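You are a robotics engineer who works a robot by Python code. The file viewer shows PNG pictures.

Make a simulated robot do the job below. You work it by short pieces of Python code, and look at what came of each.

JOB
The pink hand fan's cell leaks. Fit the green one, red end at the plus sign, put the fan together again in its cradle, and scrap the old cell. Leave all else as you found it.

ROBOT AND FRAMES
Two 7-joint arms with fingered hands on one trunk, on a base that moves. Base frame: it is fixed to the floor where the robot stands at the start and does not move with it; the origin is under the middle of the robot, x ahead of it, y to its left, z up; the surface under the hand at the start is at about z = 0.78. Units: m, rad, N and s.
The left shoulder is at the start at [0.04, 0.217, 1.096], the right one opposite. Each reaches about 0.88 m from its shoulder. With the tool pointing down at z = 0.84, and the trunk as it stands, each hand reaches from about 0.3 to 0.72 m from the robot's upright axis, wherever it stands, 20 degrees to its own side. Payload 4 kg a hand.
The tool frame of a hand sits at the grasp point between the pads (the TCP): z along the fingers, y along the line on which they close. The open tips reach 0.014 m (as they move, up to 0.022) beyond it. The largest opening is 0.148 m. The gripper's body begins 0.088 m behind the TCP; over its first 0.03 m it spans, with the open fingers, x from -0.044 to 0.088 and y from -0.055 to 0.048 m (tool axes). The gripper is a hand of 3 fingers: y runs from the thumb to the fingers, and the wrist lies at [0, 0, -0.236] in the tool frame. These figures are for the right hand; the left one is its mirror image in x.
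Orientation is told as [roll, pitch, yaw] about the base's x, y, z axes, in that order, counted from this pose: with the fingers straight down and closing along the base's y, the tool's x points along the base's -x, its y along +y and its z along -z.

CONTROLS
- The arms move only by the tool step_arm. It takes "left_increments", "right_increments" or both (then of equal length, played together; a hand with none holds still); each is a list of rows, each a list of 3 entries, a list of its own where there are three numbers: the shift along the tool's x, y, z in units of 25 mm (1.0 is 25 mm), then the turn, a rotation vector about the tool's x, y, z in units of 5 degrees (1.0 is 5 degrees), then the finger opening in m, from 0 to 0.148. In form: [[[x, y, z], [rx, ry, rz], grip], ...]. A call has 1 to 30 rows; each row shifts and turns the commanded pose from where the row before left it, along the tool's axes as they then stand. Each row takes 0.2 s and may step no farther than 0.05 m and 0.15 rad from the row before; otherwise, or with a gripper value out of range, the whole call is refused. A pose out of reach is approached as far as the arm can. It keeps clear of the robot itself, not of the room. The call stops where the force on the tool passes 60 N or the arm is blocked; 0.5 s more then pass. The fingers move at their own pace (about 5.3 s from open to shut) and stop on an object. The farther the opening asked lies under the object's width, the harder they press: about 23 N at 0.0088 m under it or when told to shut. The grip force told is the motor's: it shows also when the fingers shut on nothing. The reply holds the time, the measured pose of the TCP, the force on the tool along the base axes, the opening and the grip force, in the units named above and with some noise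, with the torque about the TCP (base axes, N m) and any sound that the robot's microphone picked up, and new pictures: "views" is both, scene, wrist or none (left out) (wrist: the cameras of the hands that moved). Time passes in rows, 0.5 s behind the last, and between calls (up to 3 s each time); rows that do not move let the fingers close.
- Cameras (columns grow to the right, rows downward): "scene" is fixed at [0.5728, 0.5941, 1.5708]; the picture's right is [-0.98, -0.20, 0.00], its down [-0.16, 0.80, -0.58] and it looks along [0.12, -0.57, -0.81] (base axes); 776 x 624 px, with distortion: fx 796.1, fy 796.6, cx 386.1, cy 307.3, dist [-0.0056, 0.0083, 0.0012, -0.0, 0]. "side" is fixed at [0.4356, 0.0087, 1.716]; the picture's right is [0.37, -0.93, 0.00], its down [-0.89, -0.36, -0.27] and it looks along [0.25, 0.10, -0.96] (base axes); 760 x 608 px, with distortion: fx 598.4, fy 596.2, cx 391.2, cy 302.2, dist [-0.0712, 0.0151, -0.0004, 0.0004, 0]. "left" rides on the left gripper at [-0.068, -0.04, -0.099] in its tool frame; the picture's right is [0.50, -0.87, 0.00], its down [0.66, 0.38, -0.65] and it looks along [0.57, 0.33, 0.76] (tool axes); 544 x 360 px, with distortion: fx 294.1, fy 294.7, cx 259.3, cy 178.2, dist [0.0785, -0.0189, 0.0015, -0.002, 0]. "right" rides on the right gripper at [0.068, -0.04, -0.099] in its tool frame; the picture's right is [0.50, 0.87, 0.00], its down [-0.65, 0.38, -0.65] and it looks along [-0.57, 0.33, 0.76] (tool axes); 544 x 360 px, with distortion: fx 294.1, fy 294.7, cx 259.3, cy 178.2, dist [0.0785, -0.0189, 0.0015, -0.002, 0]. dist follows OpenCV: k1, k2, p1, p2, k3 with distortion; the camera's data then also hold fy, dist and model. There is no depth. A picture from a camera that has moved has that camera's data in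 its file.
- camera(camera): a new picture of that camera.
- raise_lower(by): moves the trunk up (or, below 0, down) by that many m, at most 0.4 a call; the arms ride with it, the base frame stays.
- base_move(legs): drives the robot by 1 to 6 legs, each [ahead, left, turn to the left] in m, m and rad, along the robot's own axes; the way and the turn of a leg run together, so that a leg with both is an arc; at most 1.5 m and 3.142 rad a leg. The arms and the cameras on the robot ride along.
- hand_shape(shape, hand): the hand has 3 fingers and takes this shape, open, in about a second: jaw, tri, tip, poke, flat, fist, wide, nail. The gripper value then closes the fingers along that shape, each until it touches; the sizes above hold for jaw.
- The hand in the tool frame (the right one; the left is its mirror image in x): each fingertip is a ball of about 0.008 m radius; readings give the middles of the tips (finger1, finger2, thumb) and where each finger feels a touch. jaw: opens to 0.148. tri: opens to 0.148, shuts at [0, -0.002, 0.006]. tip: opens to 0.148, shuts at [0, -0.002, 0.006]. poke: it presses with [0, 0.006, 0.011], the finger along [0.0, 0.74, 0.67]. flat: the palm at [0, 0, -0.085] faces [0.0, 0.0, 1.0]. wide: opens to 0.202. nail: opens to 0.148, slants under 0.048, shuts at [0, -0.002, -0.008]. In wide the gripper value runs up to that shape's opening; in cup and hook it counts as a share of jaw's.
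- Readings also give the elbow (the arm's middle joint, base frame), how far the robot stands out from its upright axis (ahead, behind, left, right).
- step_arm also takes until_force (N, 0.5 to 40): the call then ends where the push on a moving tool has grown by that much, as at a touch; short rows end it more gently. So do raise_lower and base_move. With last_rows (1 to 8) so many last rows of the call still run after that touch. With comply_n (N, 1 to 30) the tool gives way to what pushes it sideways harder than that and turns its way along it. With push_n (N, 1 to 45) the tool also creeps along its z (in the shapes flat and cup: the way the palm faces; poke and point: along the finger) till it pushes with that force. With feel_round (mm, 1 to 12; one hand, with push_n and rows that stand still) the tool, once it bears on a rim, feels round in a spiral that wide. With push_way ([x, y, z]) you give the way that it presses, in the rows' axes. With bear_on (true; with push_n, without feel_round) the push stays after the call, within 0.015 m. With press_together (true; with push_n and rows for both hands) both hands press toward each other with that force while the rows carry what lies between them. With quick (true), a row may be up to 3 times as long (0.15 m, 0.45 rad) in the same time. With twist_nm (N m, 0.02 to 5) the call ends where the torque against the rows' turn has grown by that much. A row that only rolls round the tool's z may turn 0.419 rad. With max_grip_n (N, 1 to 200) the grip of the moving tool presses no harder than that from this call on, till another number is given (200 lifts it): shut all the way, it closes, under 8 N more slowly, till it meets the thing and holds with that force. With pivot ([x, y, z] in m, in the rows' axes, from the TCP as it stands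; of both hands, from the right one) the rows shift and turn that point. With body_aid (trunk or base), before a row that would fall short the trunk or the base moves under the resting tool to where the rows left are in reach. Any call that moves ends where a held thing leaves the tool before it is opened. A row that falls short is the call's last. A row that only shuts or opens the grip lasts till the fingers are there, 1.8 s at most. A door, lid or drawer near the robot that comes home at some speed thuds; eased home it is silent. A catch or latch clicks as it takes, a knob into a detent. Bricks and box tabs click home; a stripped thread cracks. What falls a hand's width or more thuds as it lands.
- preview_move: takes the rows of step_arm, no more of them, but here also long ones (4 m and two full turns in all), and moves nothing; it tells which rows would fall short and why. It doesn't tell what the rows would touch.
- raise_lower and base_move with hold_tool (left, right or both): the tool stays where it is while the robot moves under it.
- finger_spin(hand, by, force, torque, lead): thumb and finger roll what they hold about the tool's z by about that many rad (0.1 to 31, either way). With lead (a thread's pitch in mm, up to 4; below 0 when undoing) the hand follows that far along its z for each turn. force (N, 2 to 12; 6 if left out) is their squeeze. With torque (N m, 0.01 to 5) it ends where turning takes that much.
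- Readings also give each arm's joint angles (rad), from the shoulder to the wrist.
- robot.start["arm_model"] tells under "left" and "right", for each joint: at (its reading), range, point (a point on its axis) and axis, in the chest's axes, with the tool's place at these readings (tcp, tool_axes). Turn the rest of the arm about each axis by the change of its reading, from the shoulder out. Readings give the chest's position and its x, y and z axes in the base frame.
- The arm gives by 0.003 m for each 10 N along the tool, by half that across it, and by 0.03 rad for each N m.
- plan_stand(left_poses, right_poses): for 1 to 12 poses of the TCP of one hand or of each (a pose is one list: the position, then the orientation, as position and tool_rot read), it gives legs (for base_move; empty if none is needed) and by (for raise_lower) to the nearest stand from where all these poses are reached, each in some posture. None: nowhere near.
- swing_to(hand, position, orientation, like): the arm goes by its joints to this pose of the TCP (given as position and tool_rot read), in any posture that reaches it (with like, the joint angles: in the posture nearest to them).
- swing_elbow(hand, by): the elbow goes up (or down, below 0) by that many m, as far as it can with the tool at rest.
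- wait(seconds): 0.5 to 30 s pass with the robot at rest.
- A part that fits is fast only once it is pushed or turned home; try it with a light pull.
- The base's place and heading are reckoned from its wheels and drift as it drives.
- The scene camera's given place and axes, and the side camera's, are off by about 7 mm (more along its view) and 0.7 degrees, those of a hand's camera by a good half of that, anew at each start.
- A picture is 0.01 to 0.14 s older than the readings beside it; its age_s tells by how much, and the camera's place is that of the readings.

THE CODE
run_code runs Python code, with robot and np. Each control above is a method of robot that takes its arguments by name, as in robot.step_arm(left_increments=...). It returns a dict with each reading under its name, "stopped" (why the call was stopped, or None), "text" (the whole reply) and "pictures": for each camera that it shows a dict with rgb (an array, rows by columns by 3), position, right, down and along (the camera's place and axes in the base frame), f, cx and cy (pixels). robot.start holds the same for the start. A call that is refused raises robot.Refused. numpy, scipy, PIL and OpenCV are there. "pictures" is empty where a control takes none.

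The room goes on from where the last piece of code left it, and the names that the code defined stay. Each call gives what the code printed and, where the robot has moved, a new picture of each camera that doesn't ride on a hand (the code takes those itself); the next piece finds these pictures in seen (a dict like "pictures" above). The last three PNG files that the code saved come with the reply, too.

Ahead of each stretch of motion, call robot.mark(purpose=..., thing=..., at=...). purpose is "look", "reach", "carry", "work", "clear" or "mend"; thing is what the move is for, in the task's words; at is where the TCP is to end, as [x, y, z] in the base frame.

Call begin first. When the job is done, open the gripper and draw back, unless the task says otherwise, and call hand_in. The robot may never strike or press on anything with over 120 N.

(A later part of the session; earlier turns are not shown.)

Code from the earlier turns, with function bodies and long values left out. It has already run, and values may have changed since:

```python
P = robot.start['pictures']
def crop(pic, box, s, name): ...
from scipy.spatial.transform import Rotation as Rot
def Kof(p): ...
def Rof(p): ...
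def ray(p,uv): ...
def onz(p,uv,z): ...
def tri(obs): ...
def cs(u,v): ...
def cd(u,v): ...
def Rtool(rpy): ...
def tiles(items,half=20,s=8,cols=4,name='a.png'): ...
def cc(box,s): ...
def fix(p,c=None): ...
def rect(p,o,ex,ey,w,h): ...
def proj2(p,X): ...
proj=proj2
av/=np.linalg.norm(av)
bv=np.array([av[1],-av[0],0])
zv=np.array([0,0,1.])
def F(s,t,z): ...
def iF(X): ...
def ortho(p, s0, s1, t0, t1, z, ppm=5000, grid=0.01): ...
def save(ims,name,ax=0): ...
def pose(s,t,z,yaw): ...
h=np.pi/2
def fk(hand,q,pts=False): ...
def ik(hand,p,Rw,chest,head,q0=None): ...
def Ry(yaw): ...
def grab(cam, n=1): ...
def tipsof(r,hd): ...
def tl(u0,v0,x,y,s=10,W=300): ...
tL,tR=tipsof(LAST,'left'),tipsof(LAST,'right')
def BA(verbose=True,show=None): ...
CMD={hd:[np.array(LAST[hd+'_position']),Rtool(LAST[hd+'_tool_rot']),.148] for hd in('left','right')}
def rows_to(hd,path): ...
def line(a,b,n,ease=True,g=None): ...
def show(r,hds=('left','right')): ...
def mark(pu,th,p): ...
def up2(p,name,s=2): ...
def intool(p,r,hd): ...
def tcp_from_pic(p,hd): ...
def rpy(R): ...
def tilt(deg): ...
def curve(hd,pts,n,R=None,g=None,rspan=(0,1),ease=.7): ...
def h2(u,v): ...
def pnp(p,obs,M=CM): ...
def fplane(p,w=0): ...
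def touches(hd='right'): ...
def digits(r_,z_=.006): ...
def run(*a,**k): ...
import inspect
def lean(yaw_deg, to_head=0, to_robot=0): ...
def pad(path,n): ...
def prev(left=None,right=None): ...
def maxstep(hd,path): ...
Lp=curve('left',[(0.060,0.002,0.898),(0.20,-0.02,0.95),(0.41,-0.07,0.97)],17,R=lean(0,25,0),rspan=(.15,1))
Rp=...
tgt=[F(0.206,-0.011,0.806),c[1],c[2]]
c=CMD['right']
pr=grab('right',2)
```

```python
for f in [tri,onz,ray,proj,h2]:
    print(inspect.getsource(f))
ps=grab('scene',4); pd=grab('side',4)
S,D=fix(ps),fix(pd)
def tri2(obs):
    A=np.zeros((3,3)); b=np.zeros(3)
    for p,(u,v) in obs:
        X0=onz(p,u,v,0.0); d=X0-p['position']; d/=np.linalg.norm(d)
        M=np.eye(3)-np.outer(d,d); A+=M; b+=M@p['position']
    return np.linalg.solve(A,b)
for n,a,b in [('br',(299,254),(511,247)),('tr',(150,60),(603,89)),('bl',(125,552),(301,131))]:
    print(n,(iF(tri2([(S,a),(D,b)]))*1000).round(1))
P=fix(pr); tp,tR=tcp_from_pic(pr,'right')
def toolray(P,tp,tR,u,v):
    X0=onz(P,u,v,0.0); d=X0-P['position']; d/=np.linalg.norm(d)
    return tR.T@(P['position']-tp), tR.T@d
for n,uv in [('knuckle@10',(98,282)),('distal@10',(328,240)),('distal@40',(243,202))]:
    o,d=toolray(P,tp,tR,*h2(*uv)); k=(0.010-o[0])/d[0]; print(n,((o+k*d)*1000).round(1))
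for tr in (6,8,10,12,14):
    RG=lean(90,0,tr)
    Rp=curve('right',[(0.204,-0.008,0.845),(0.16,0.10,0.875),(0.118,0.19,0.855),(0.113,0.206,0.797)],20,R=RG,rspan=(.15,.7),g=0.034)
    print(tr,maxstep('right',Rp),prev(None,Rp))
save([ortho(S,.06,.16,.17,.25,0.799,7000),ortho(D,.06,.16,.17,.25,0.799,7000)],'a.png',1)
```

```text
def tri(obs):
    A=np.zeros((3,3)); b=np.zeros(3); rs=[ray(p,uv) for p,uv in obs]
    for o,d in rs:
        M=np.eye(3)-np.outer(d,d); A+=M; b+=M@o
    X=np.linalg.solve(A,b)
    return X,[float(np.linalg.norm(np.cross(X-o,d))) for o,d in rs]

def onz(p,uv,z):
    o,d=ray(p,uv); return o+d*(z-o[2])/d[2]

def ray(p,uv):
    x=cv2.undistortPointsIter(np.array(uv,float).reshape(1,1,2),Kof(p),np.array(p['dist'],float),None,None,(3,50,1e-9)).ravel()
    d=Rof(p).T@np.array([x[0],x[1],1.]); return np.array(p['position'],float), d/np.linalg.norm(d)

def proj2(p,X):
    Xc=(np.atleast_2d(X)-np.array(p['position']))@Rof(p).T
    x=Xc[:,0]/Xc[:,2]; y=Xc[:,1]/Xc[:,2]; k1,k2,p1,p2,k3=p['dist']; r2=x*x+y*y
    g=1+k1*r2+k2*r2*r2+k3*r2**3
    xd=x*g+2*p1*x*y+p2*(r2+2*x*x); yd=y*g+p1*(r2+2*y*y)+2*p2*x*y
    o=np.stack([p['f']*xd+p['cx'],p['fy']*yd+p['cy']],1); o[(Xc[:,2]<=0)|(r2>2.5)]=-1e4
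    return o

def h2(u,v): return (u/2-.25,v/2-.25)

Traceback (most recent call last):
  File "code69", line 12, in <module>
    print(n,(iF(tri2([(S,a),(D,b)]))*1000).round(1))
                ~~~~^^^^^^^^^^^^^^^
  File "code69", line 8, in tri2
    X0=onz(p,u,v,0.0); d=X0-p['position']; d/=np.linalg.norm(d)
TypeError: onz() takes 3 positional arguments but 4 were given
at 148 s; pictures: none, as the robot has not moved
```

```python
for n,a,b in [('br',(299,254),(511,247)),('tr',(150,60),(603,89)),('bl',(125,552),(301,131))]:
    X,e=tri([(S,a),(D,b)]); print(n,(iF(X)*1000).round(1),np.round(e,4))
P=fix(pr); tp,tR=tcp_from_pic(pr,'right')
def toolray(P,tp,tR,uv):
    o,d=ray(P,uv); return tR.T@(o-tp), tR.T@d
for n,uv in [('knuckle@10',(98,282)),('distal@10',(328,240)),('distal@40',(243,202))]:
    o,d=toolray(P,tp,tR,h2(*uv)); k=(0.010-o[0])/d[0]; print(n,((o+k*d)*1000).round(1))
for tr in (6,8,10,12,14):
    RG=lean(90,0,tr)
    Rp=curve('right',[(0.204,-0.008,0.845),(0.16,0.10,0.875),(0.118,0.19,0.855),(0.113,0.206,0.797)],20,R=RG,rspan=(.15,.7),g=0.034)
    print(tr,maxstep('right',Rp),prev(None,Rp))
save([ortho(S,.06,.16,.17,.25,0.799,7000),ortho(D,.06,.16,.17,.25,0.799,7000)],'a.png',1)
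```

```text
br [-108.7  266.5  784.5] [0.0018 0.0018]
tr [-107.6  415.  1044.9] [0.0002 0.0002]
bl [310.7 259.6 781.6] [0.0003 0.0003]
knuckle@10 [ 10.  -54.9 -43.3]
distal@10 [ 10.  -35.9 -16.9]
distal@40 [ 10.  -48.5 -17.3]
6 (np.float64(29.8), np.float64(0.058)) every row is in reach
right fingertips at the last pose, as now bent (base frame): [[0.794, 0.165, 0.802], [0.803, 0.212, 0.802], [0.84, 0.181, 0.806]]
8 (np.float64(29.8), np.float64(0.059)) every row is in reach
right fingertips at the last pose, as now bent (base frame): [[0.794, 0.165, 0.801], [0.803, 0.212, 0.801], [0.839, 0.181, 0.807]]
10 (np.float64(29.8), np.float64(0.06)) every row is in reach
right fingertips at the last pose, as now bent (base frame): [[0.794, 0.165, 0.801], [0.803, 0.212, 0.801], [0.839, 0.181, 0.808]]
12 (np.float64(29.8), np.float64(0.061)) every row is in reach
right fingertips at the last pose, as now bent (base frame): [[0.793, 0.165, 0.8], [0.803, 0.213, 0.8], [0.838, 0.181, 0.809]]
14 (np.float64(29.8), np.float64(0.063)) every row is in reach
right fingertips at the last pose, as now bent (base frame): [[0.793, 0.165, 0.8], [0.803, 0.213, 0.8], [0.838, 0.181, 0.81]]
at 148 s; pictures: scene, side, a.png
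```

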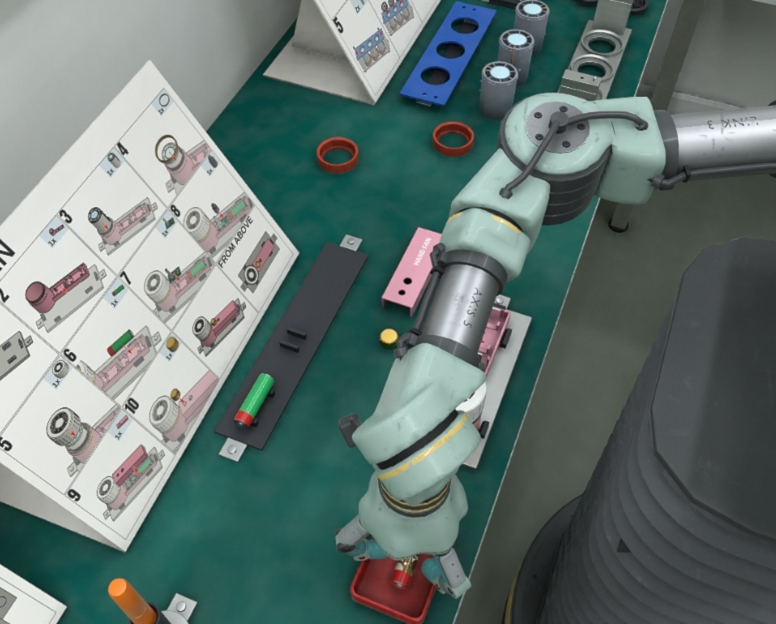

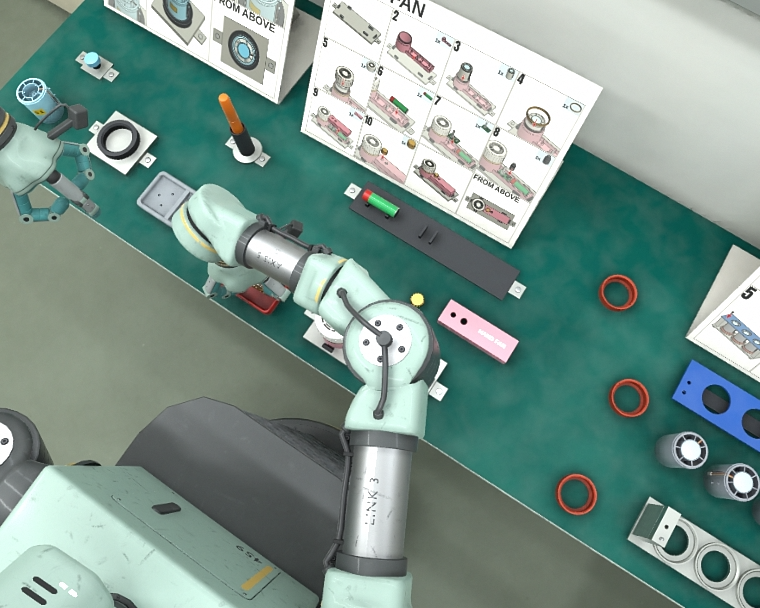

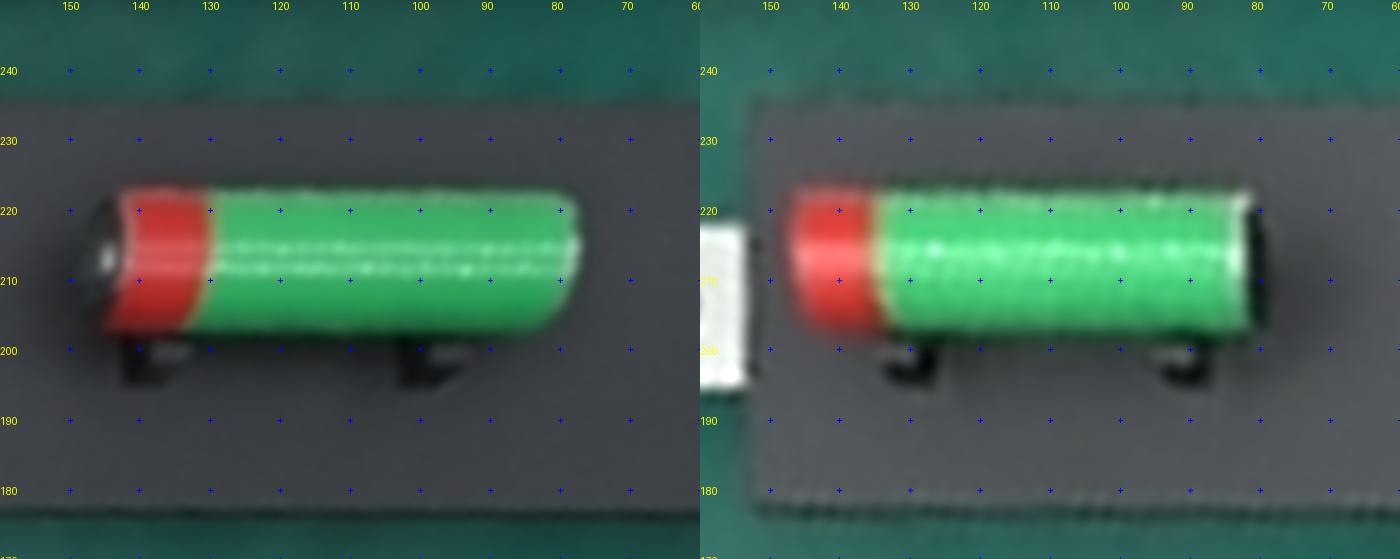

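```python
RG=lean(90,0,8)
GC=F(0.1133,0.2125,0.799); INH=np.array([0,-0.0064,-0.001])
PG=GC-RG@INH
hov=iF(PG-RG[:,2]*0.026); print(iF(PG),hov)
Rp=curve('right',[(0.205,-0.009,0.838),(0.165,0.095,0.868),(0.119,0.186,0.852),tuple(hov)],17,R=RG,rspan=(.15,.85),g=lambda u:0.040 if u<.3 else 0.036)
print(maxstep('right',Rp))
mark('reach','green cell',PG)
r=run(right=Rp)
pr=grab('right',5); up2(pr,'c.png'); PGH=pr
P=fix(pr)
save([ortho(P,.06,.16,.17,.25,0.799,9000)],'a.png',1)
print(iF(tcp_from_pic(pr,'right')[0]),iF(P['position']))
```

```text
[0.1133 0.2063 0.7971] [0.1133 0.2027 0.8229]
(np.float64(31.4), np.float64(0.055))
t 152.5 stopped None {}
  right stz [111.9 203.2 820.2] rot [-0.137  0.002  1.569] F [0.4, 0.3, 0.2] M [0.0, -0.02, 0.03] w 0.0352 gf 0.0 
    tips [[0.0236, 0.0129, -0.0082], [-0.0222, 0.0133, -0.008], [0.0003, -0.0264, -0.0076]]
[0.1105 0.2029 0.8213] [0.0439 0.2226 0.9244]
at 152 s; pictures: scene, side, c.png, a.png
```

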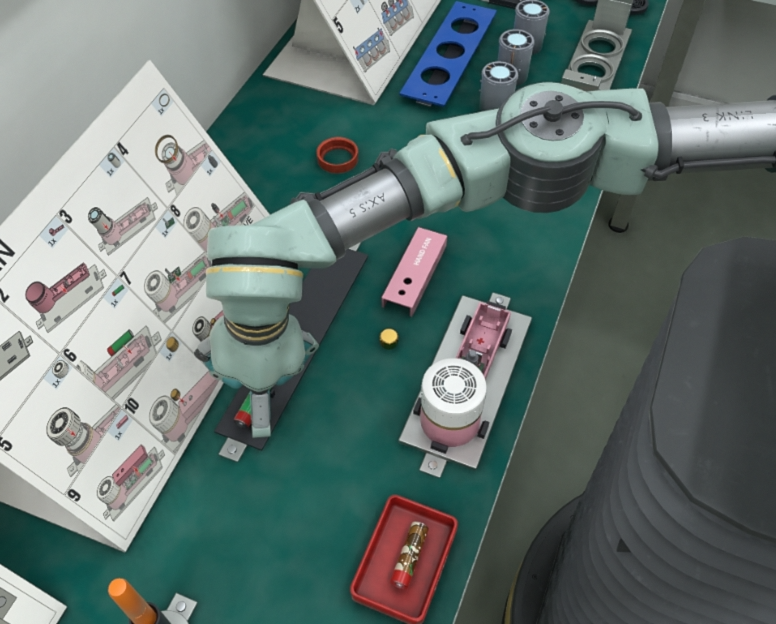

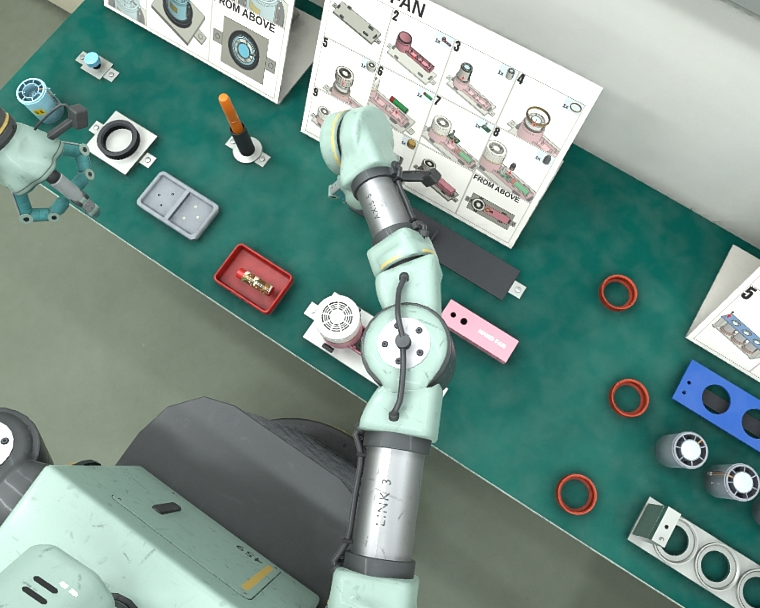

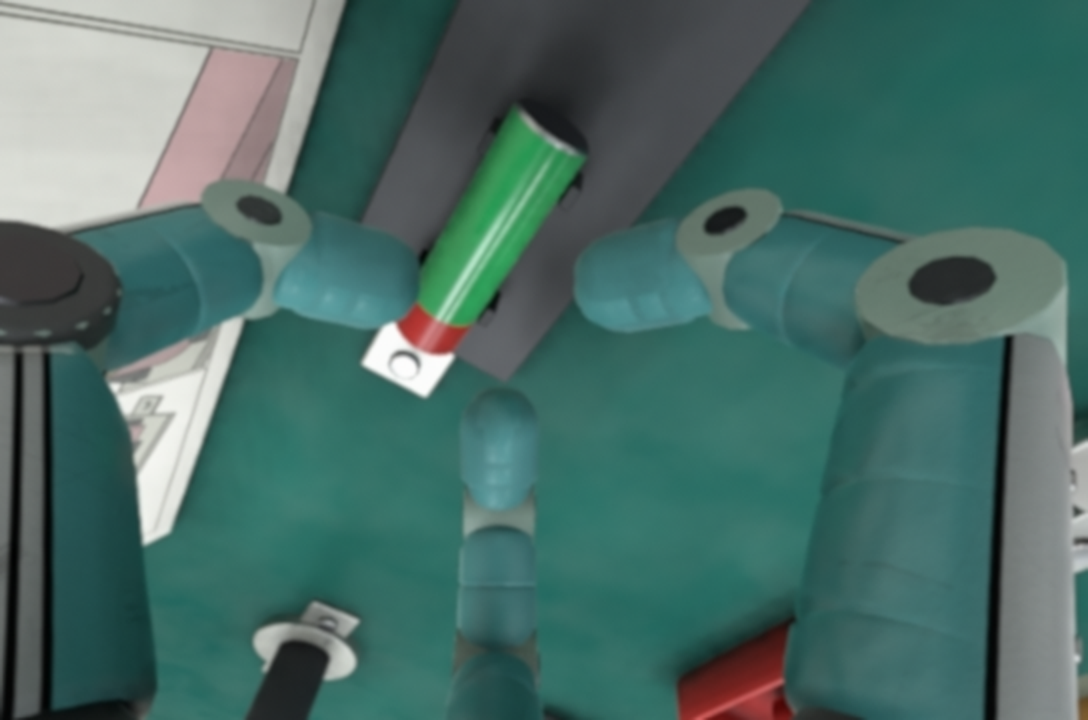

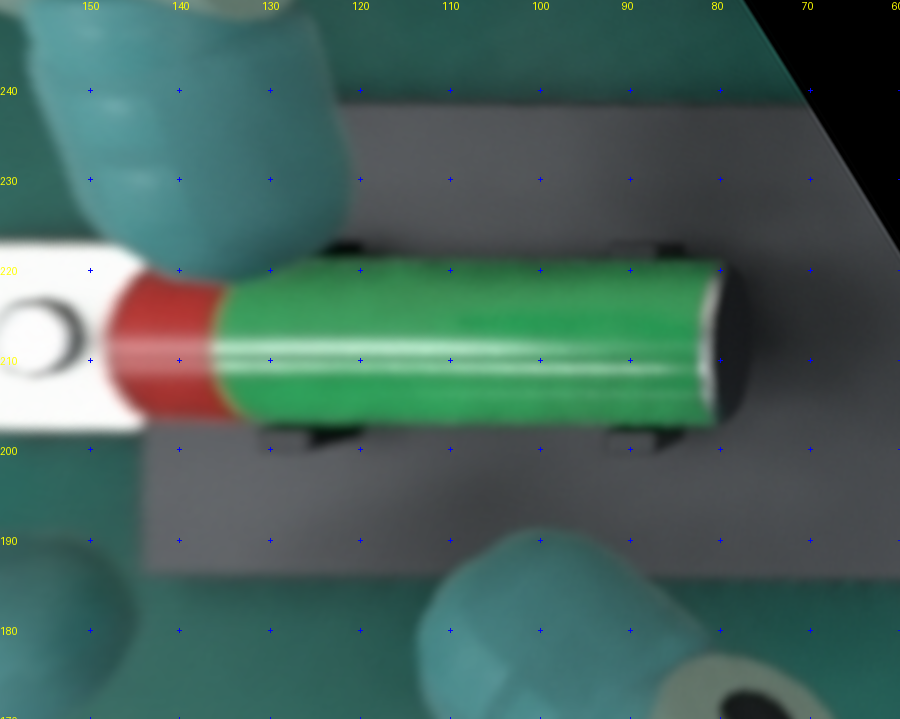

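```python
PS_EMPTY=grab('scene',8)
c=CMD['right']; tp,_=tcp_from_pic(pr,'right')
PGc=c[0]+(F(0.1115,0.2119,0.799)-RG@INH-tp)
mark('reach','green cell',PGc)
r=run(right=line(c,[PGc,RG,0.036],5),until_force=3.0)
if not r['stopped']:
    c=CMD['right']
    r=run(right=[[c[0],c[1],0.018],[c[0],c[1],0.018]],max_grip_n=8)
pr=grab('right',5); up2(pr,'c.png')
P=fix(pr)
save([ortho(P,.06,.16,.17,.25,0.799,9000)],'a.png',1)
print(iF(tcp_from_pic(pr,'right')[0]),iF(P['position']))
```

```text
t 154.0 stopped None {}
  right stz [114.5 206.4 797.7] rot [-0.136  0.001  1.567] F [0.9, -0.2, 0.6] M [0.0, -0.04, -0.03] w 0.0352 gf 0.0 
    tips [[0.0236, 0.0129, -0.0082], [-0.0222, 0.0133, -0.008], [0.0003, -0.0264, -0.0076]]
t 155.8 stopped None {'left_mean force': [-0.01, 0.01, -0.1], 'right_mean force': [-0.12, 0.21, 0.33], 'right_touch': [[0.0088, 0.0017, -0.0027], [-0.0082, 0.0016, -0.0038], [0.0014, -0.0143, -0.0011]]}
  right stz [114.4 206.8 797.9] rot [-0.137  0.001  1.569] F [-0.1, -0.4, 0.7] M [0.02, -0.01, 0.0] w 0.0191 gf 3.3 
    tips [[0.0098, 0.0085, -0.011], [-0.0105, 0.0083, -0.0109], [-0.0004, -0.0197, -0.0083]]
[0.1137 0.2059 0.7986] [0.047  0.2255 0.9017]
at 156 s; pictures: scene, side, c.png, a.png
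```

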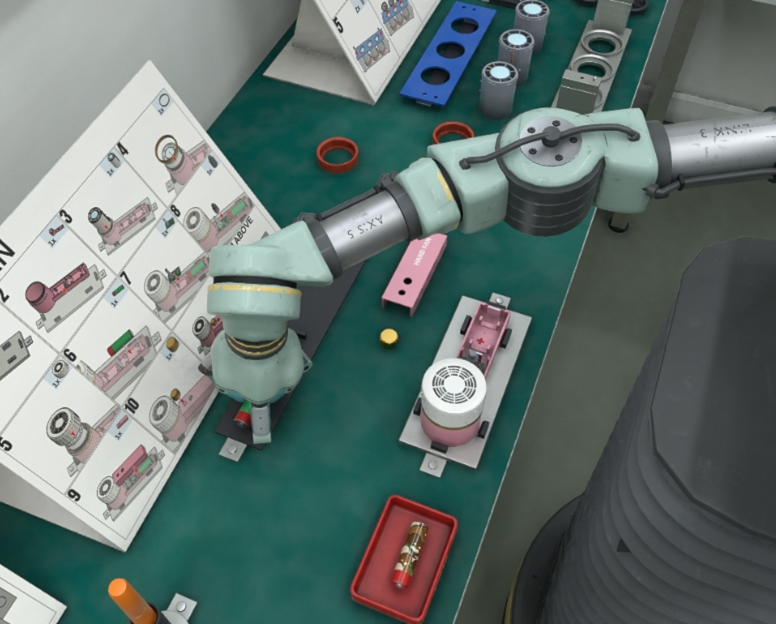

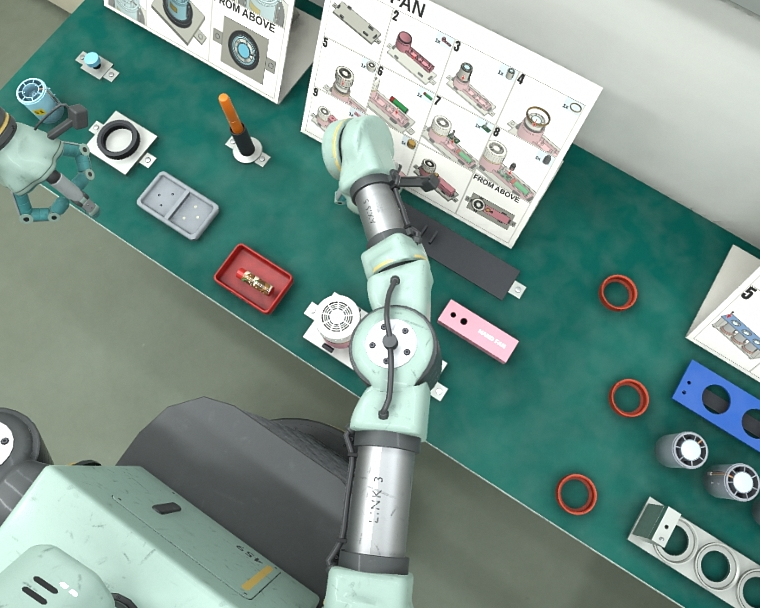

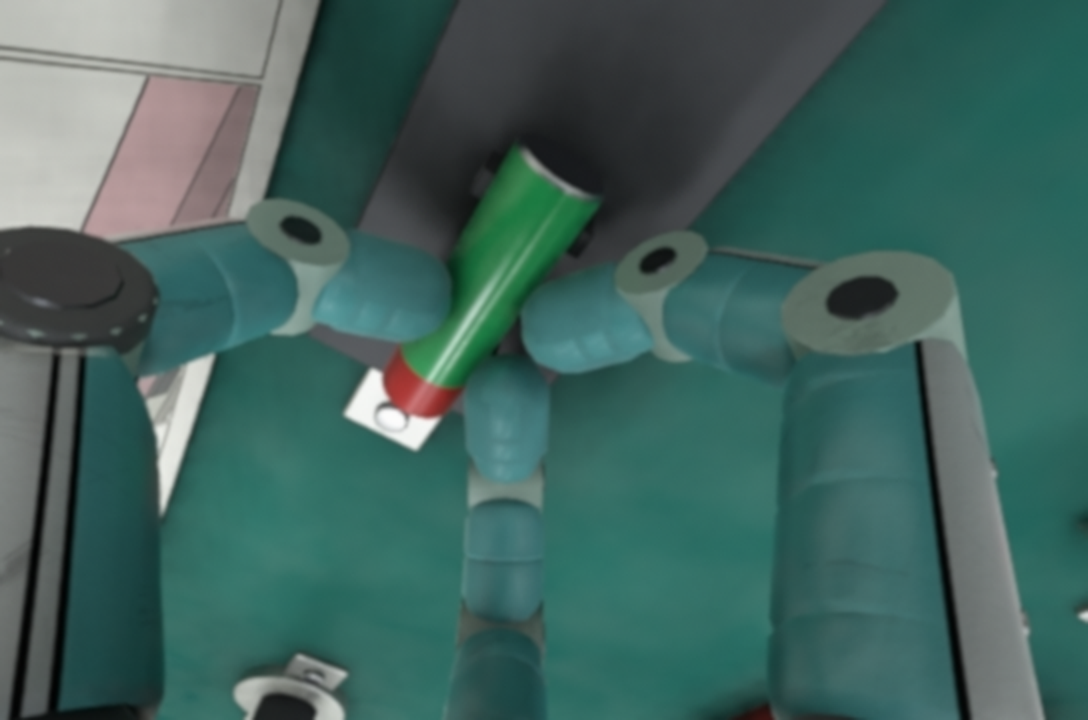

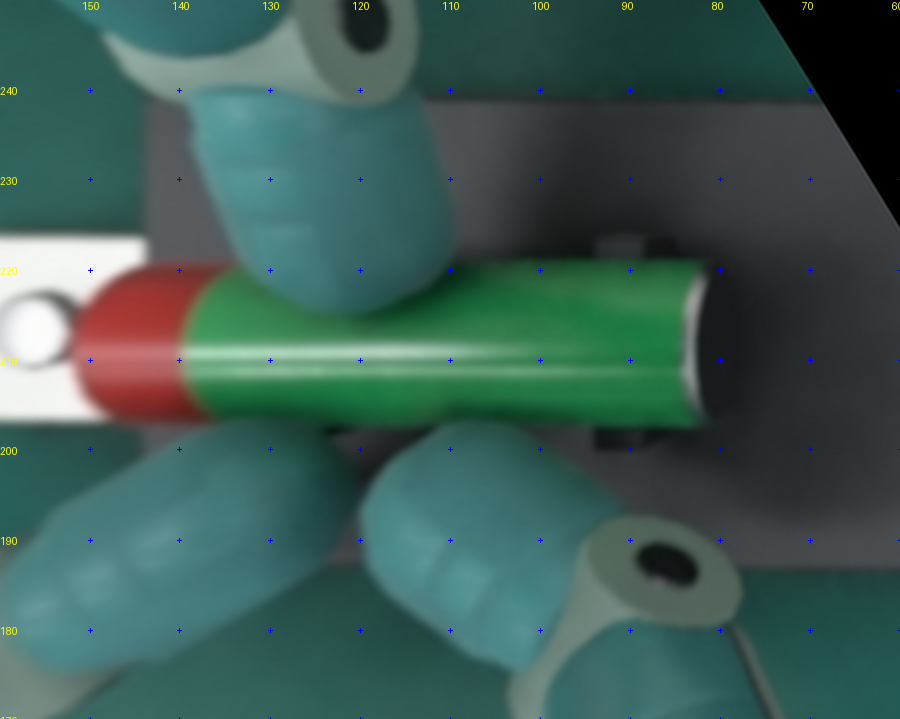

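```python
c=CMD['right']; p1=c[0]+RG[:,2]*0.0032
mark('reach','green cell',p1)
r=run(right=[[c[0],RG,0.026],[(c[0]+p1)/2,RG,0.026],[p1,RG,0.026],[p1,RG,0.026],[p1,RG,0.015],[p1,RG,0.015]],max_grip_n=8)
pr=grab('right',5); up2(pr,'c.png'); PGG=pr
P=fix(pr)
save([ortho(P,.06,.16,.17,.25,0.799,9000)],'a.png',1)
print(iF(tcp_from_pic(pr,'right')[0]),iF(P['position']))
S=fix(PS_EMPTY)
save([ortho(S,-.13,.03,-.04,.04,0.802,7000)],'b.png',1)
```

```text
t 158.4 stopped None {'left_mean force': [0.14, 0.14, -0.14], 'right_mean force': [-0.09, 0.17, 0.98], 'right_touch': [[0.0105, 0.0032, -0.0021], [-0.0081, 0.004, -0.0026], [-0.0003, -0.0141, -0.004]]}
  right stz [113.5 206.  794.6] rot [-0.138 -0.001  1.568] F [0.1, 0.2, 0.3] M [-0.04, 0.03, -0.03] w 0.0204 gf 7.9 
    tips [[0.012, 0.0097, -0.0101], [-0.0113, 0.0101, -0.0105], [-0.0001, -0.0191, -0.0077]]
[0.1126 0.2069 0.7925] [0.0461 0.2262 0.8957]
at 158 s; pictures: scene, side, c.png, a.png, b.png
```

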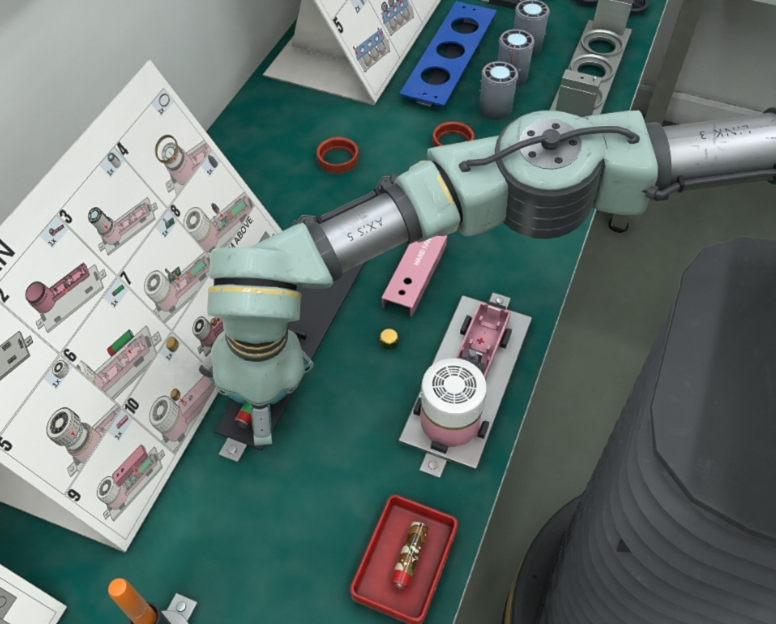

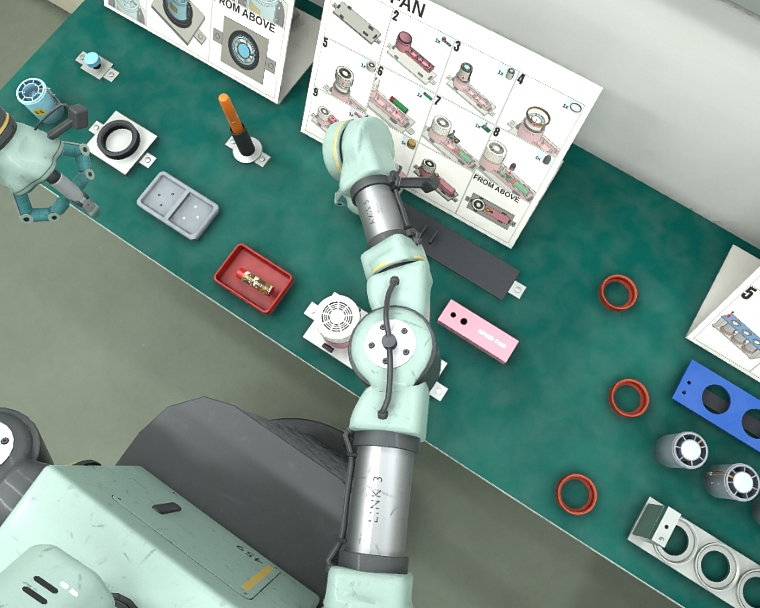

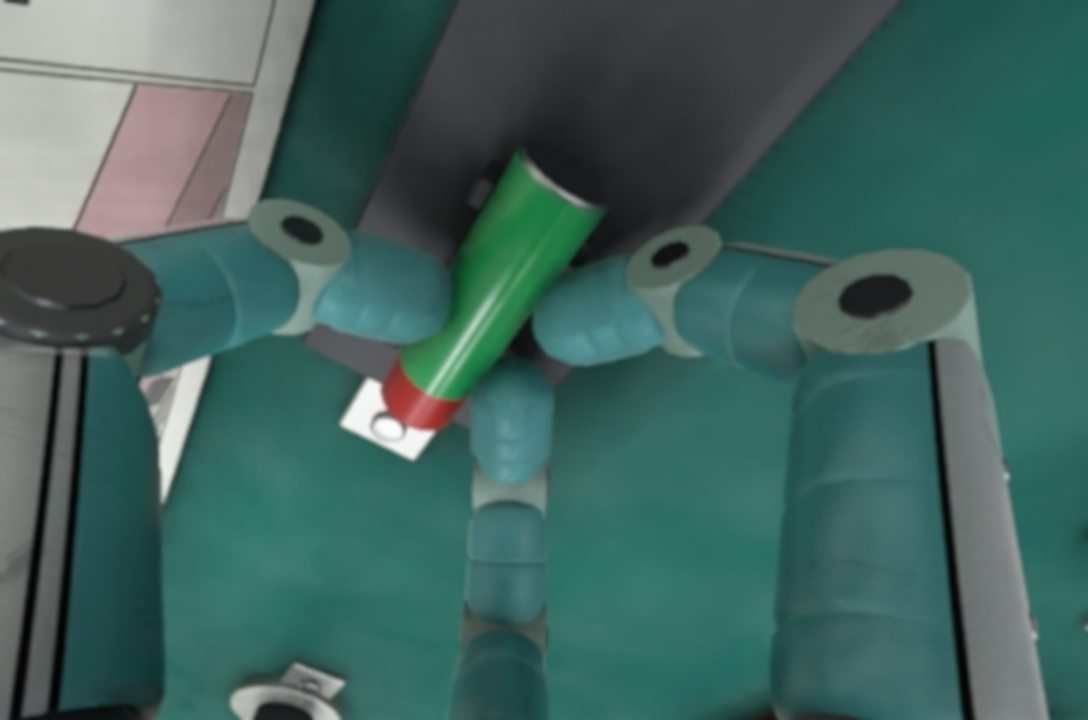

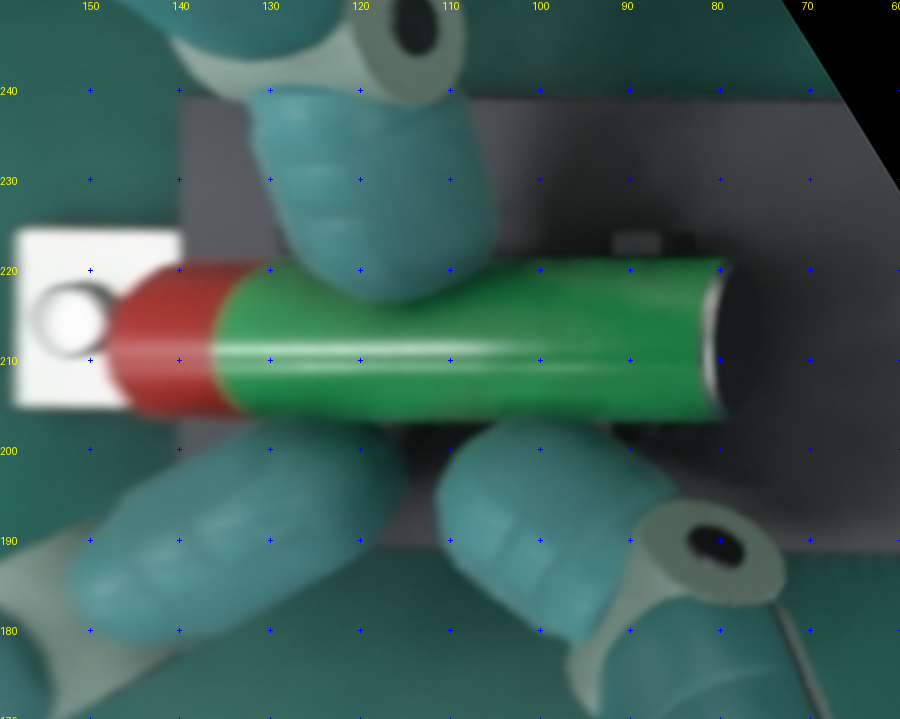

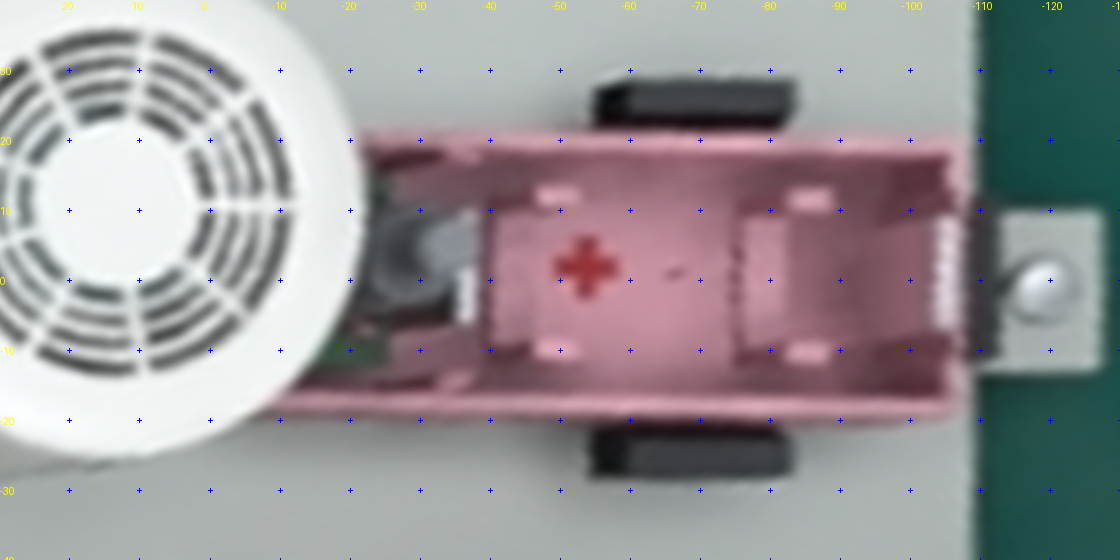

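```python
Rp=curve('right',[(0.1125,0.202,0.826),(0.030,0.140,0.866),(-0.060,0.025,0.860),(-0.069,-0.0045,0.8245)],22,R=Ry(h),rspan=(.15,.8),ease=.85)
print(maxstep('right',Rp),[ (iF(p[0])*1000).round(0).tolist() for p in Rp])
mark('carry','green cell',F(-0.069,-0.0045,0.80))
r=run(right=Rp)
pr=grab('right',5); up2(pr,'c.png'); PB1=pr
P=fix(pr)
save([ortho(P,-.13,.0,-.035,.035,0.802,8000),ortho(P,-.13,.0,-.035,.035,tcp_from_pic(pr,'right')[0][2]+.004,8000)],'a.png',0)
print(iF(tcp_from_pic(pr,'right')[0]),iF(P['position']))
```

```text
(np.float64(28.1), np.float64(0.012)) [[114.0, 206.0, 799.0], [114.0, 206.0, 804.0], [114.0, 205.0, 812.0], [113.0, 203.0, 821.0], [112.0, 201.0, 829.0], [105.0, 196.0, 838.0], [92.0, 186.0, 847.0], [73.0, 173.0, 856.0], [52.0, 158.0, 863.0], [32.0, 142.0, 866.0], [15.0, 124.0, 866.0], [-4.0, 104.0, 865.0], [-22.0, 83.0, 865.0], [-38.0, 62.0, 864.0], [-50.0, 44.0, 862.0], [-58.0, 29.0, 861.0], [-62.0, 19.0, 858.0], [-65.0, 11.0, 850.0], [-67.0, 5.0, 841.0], [-69.0, 0.0, 833.0], [-69.0, -3.0, 828.0], [-69.0, -5.0, 824.0]]
t 164.0 stopped None {'right_touch': [[0.0082, 0.003, -0.0033], [-0.0082, 0.003, -0.0024], [-0.0003, -0.014, -0.0036]]}
  right stz [-68.2  -3.6 822.7] rot [-0.001  0.003  1.569] F [0.2, 0.3, -0.7] M [0.0, 0.02, 0.0] w 0.0194 gf 7.7 
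    tips [[0.0109, 0.0107, -0.0099], [-0.0106, 0.0099, -0.0104], [-0.0001, -0.0191, -0.0077]]
[-0.0694 -0.0041  0.8236] [-0.1357  0.0293  0.9232]
at 164 s; pictures: scene, side, c.png, a.png
```

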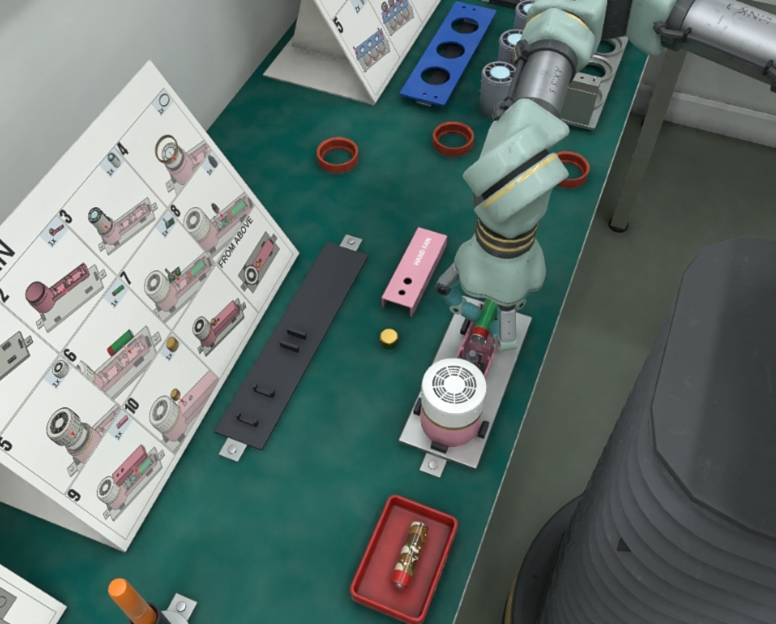

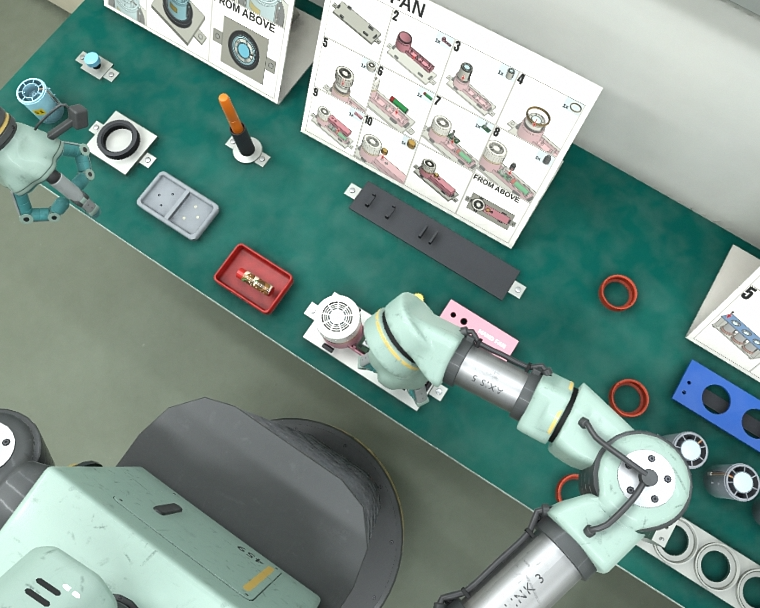

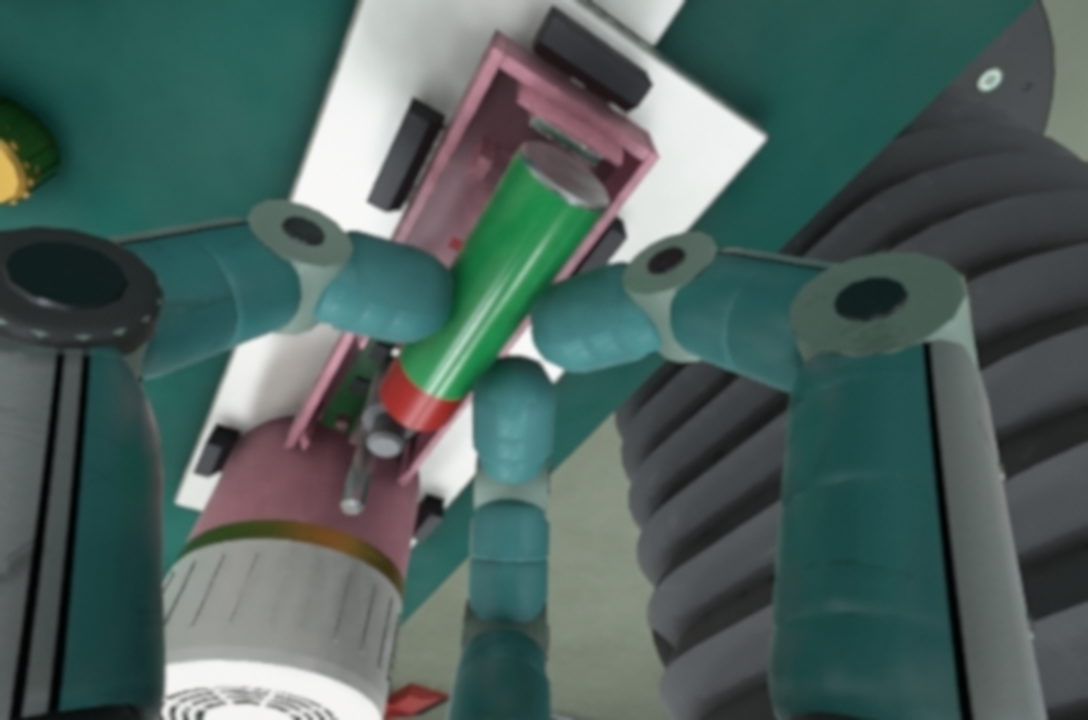

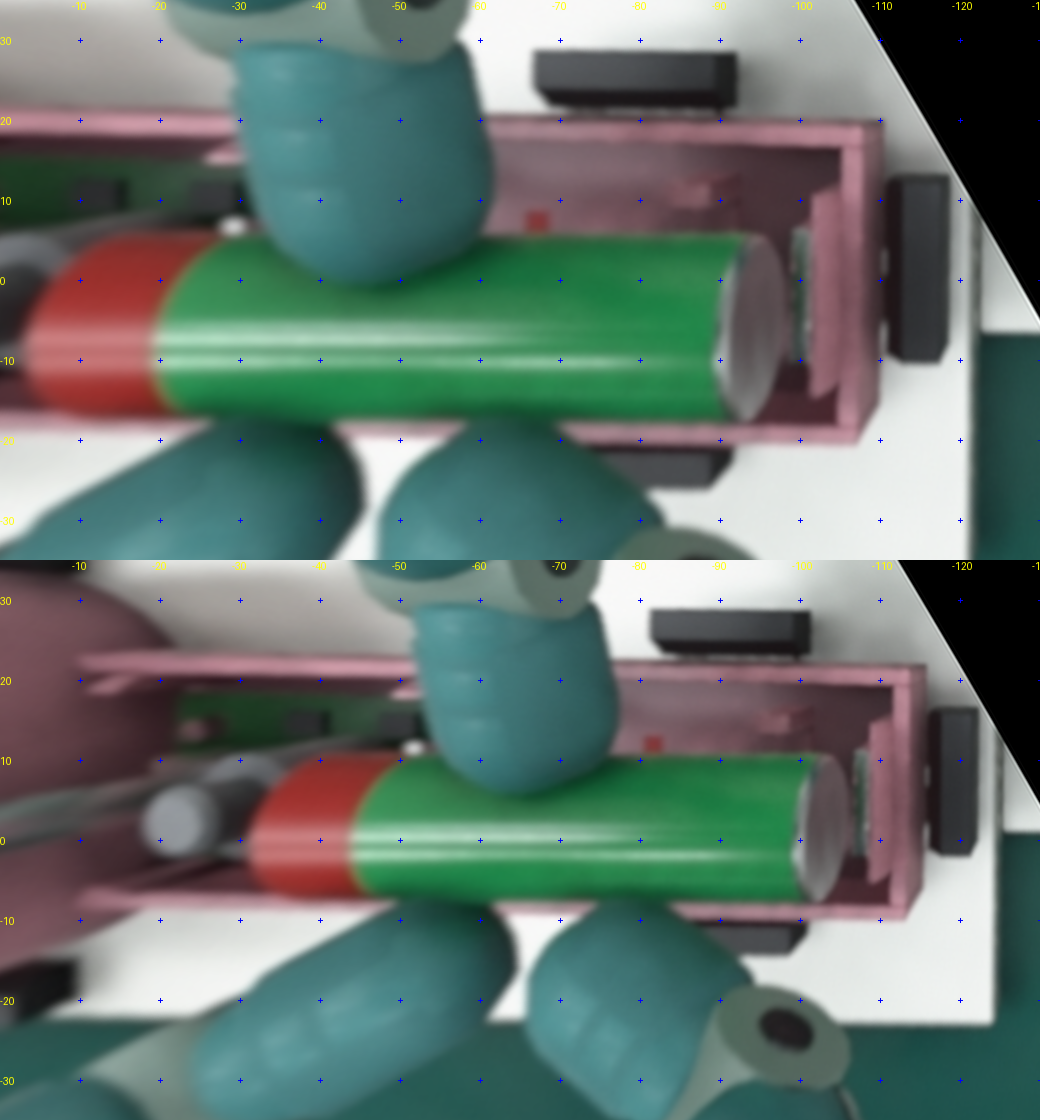

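```python
save([ortho(P,-.118,-.078,-.024,.024,z,14000,grid=.004) for z in (0.802,0.807)],'a.png',1)
S=fix(PS_EMPTY)
save([ortho(S,-.118,-.02,-.024,.024,z,11000,grid=.005) for z in (0.802,0.807)],'b.png',0)
ps=grab('scene',6); crop(ps,(440,280,540,380),9,'c.png')
```

```text
at 164 s; pictures: a.png, b.png, c.png
```

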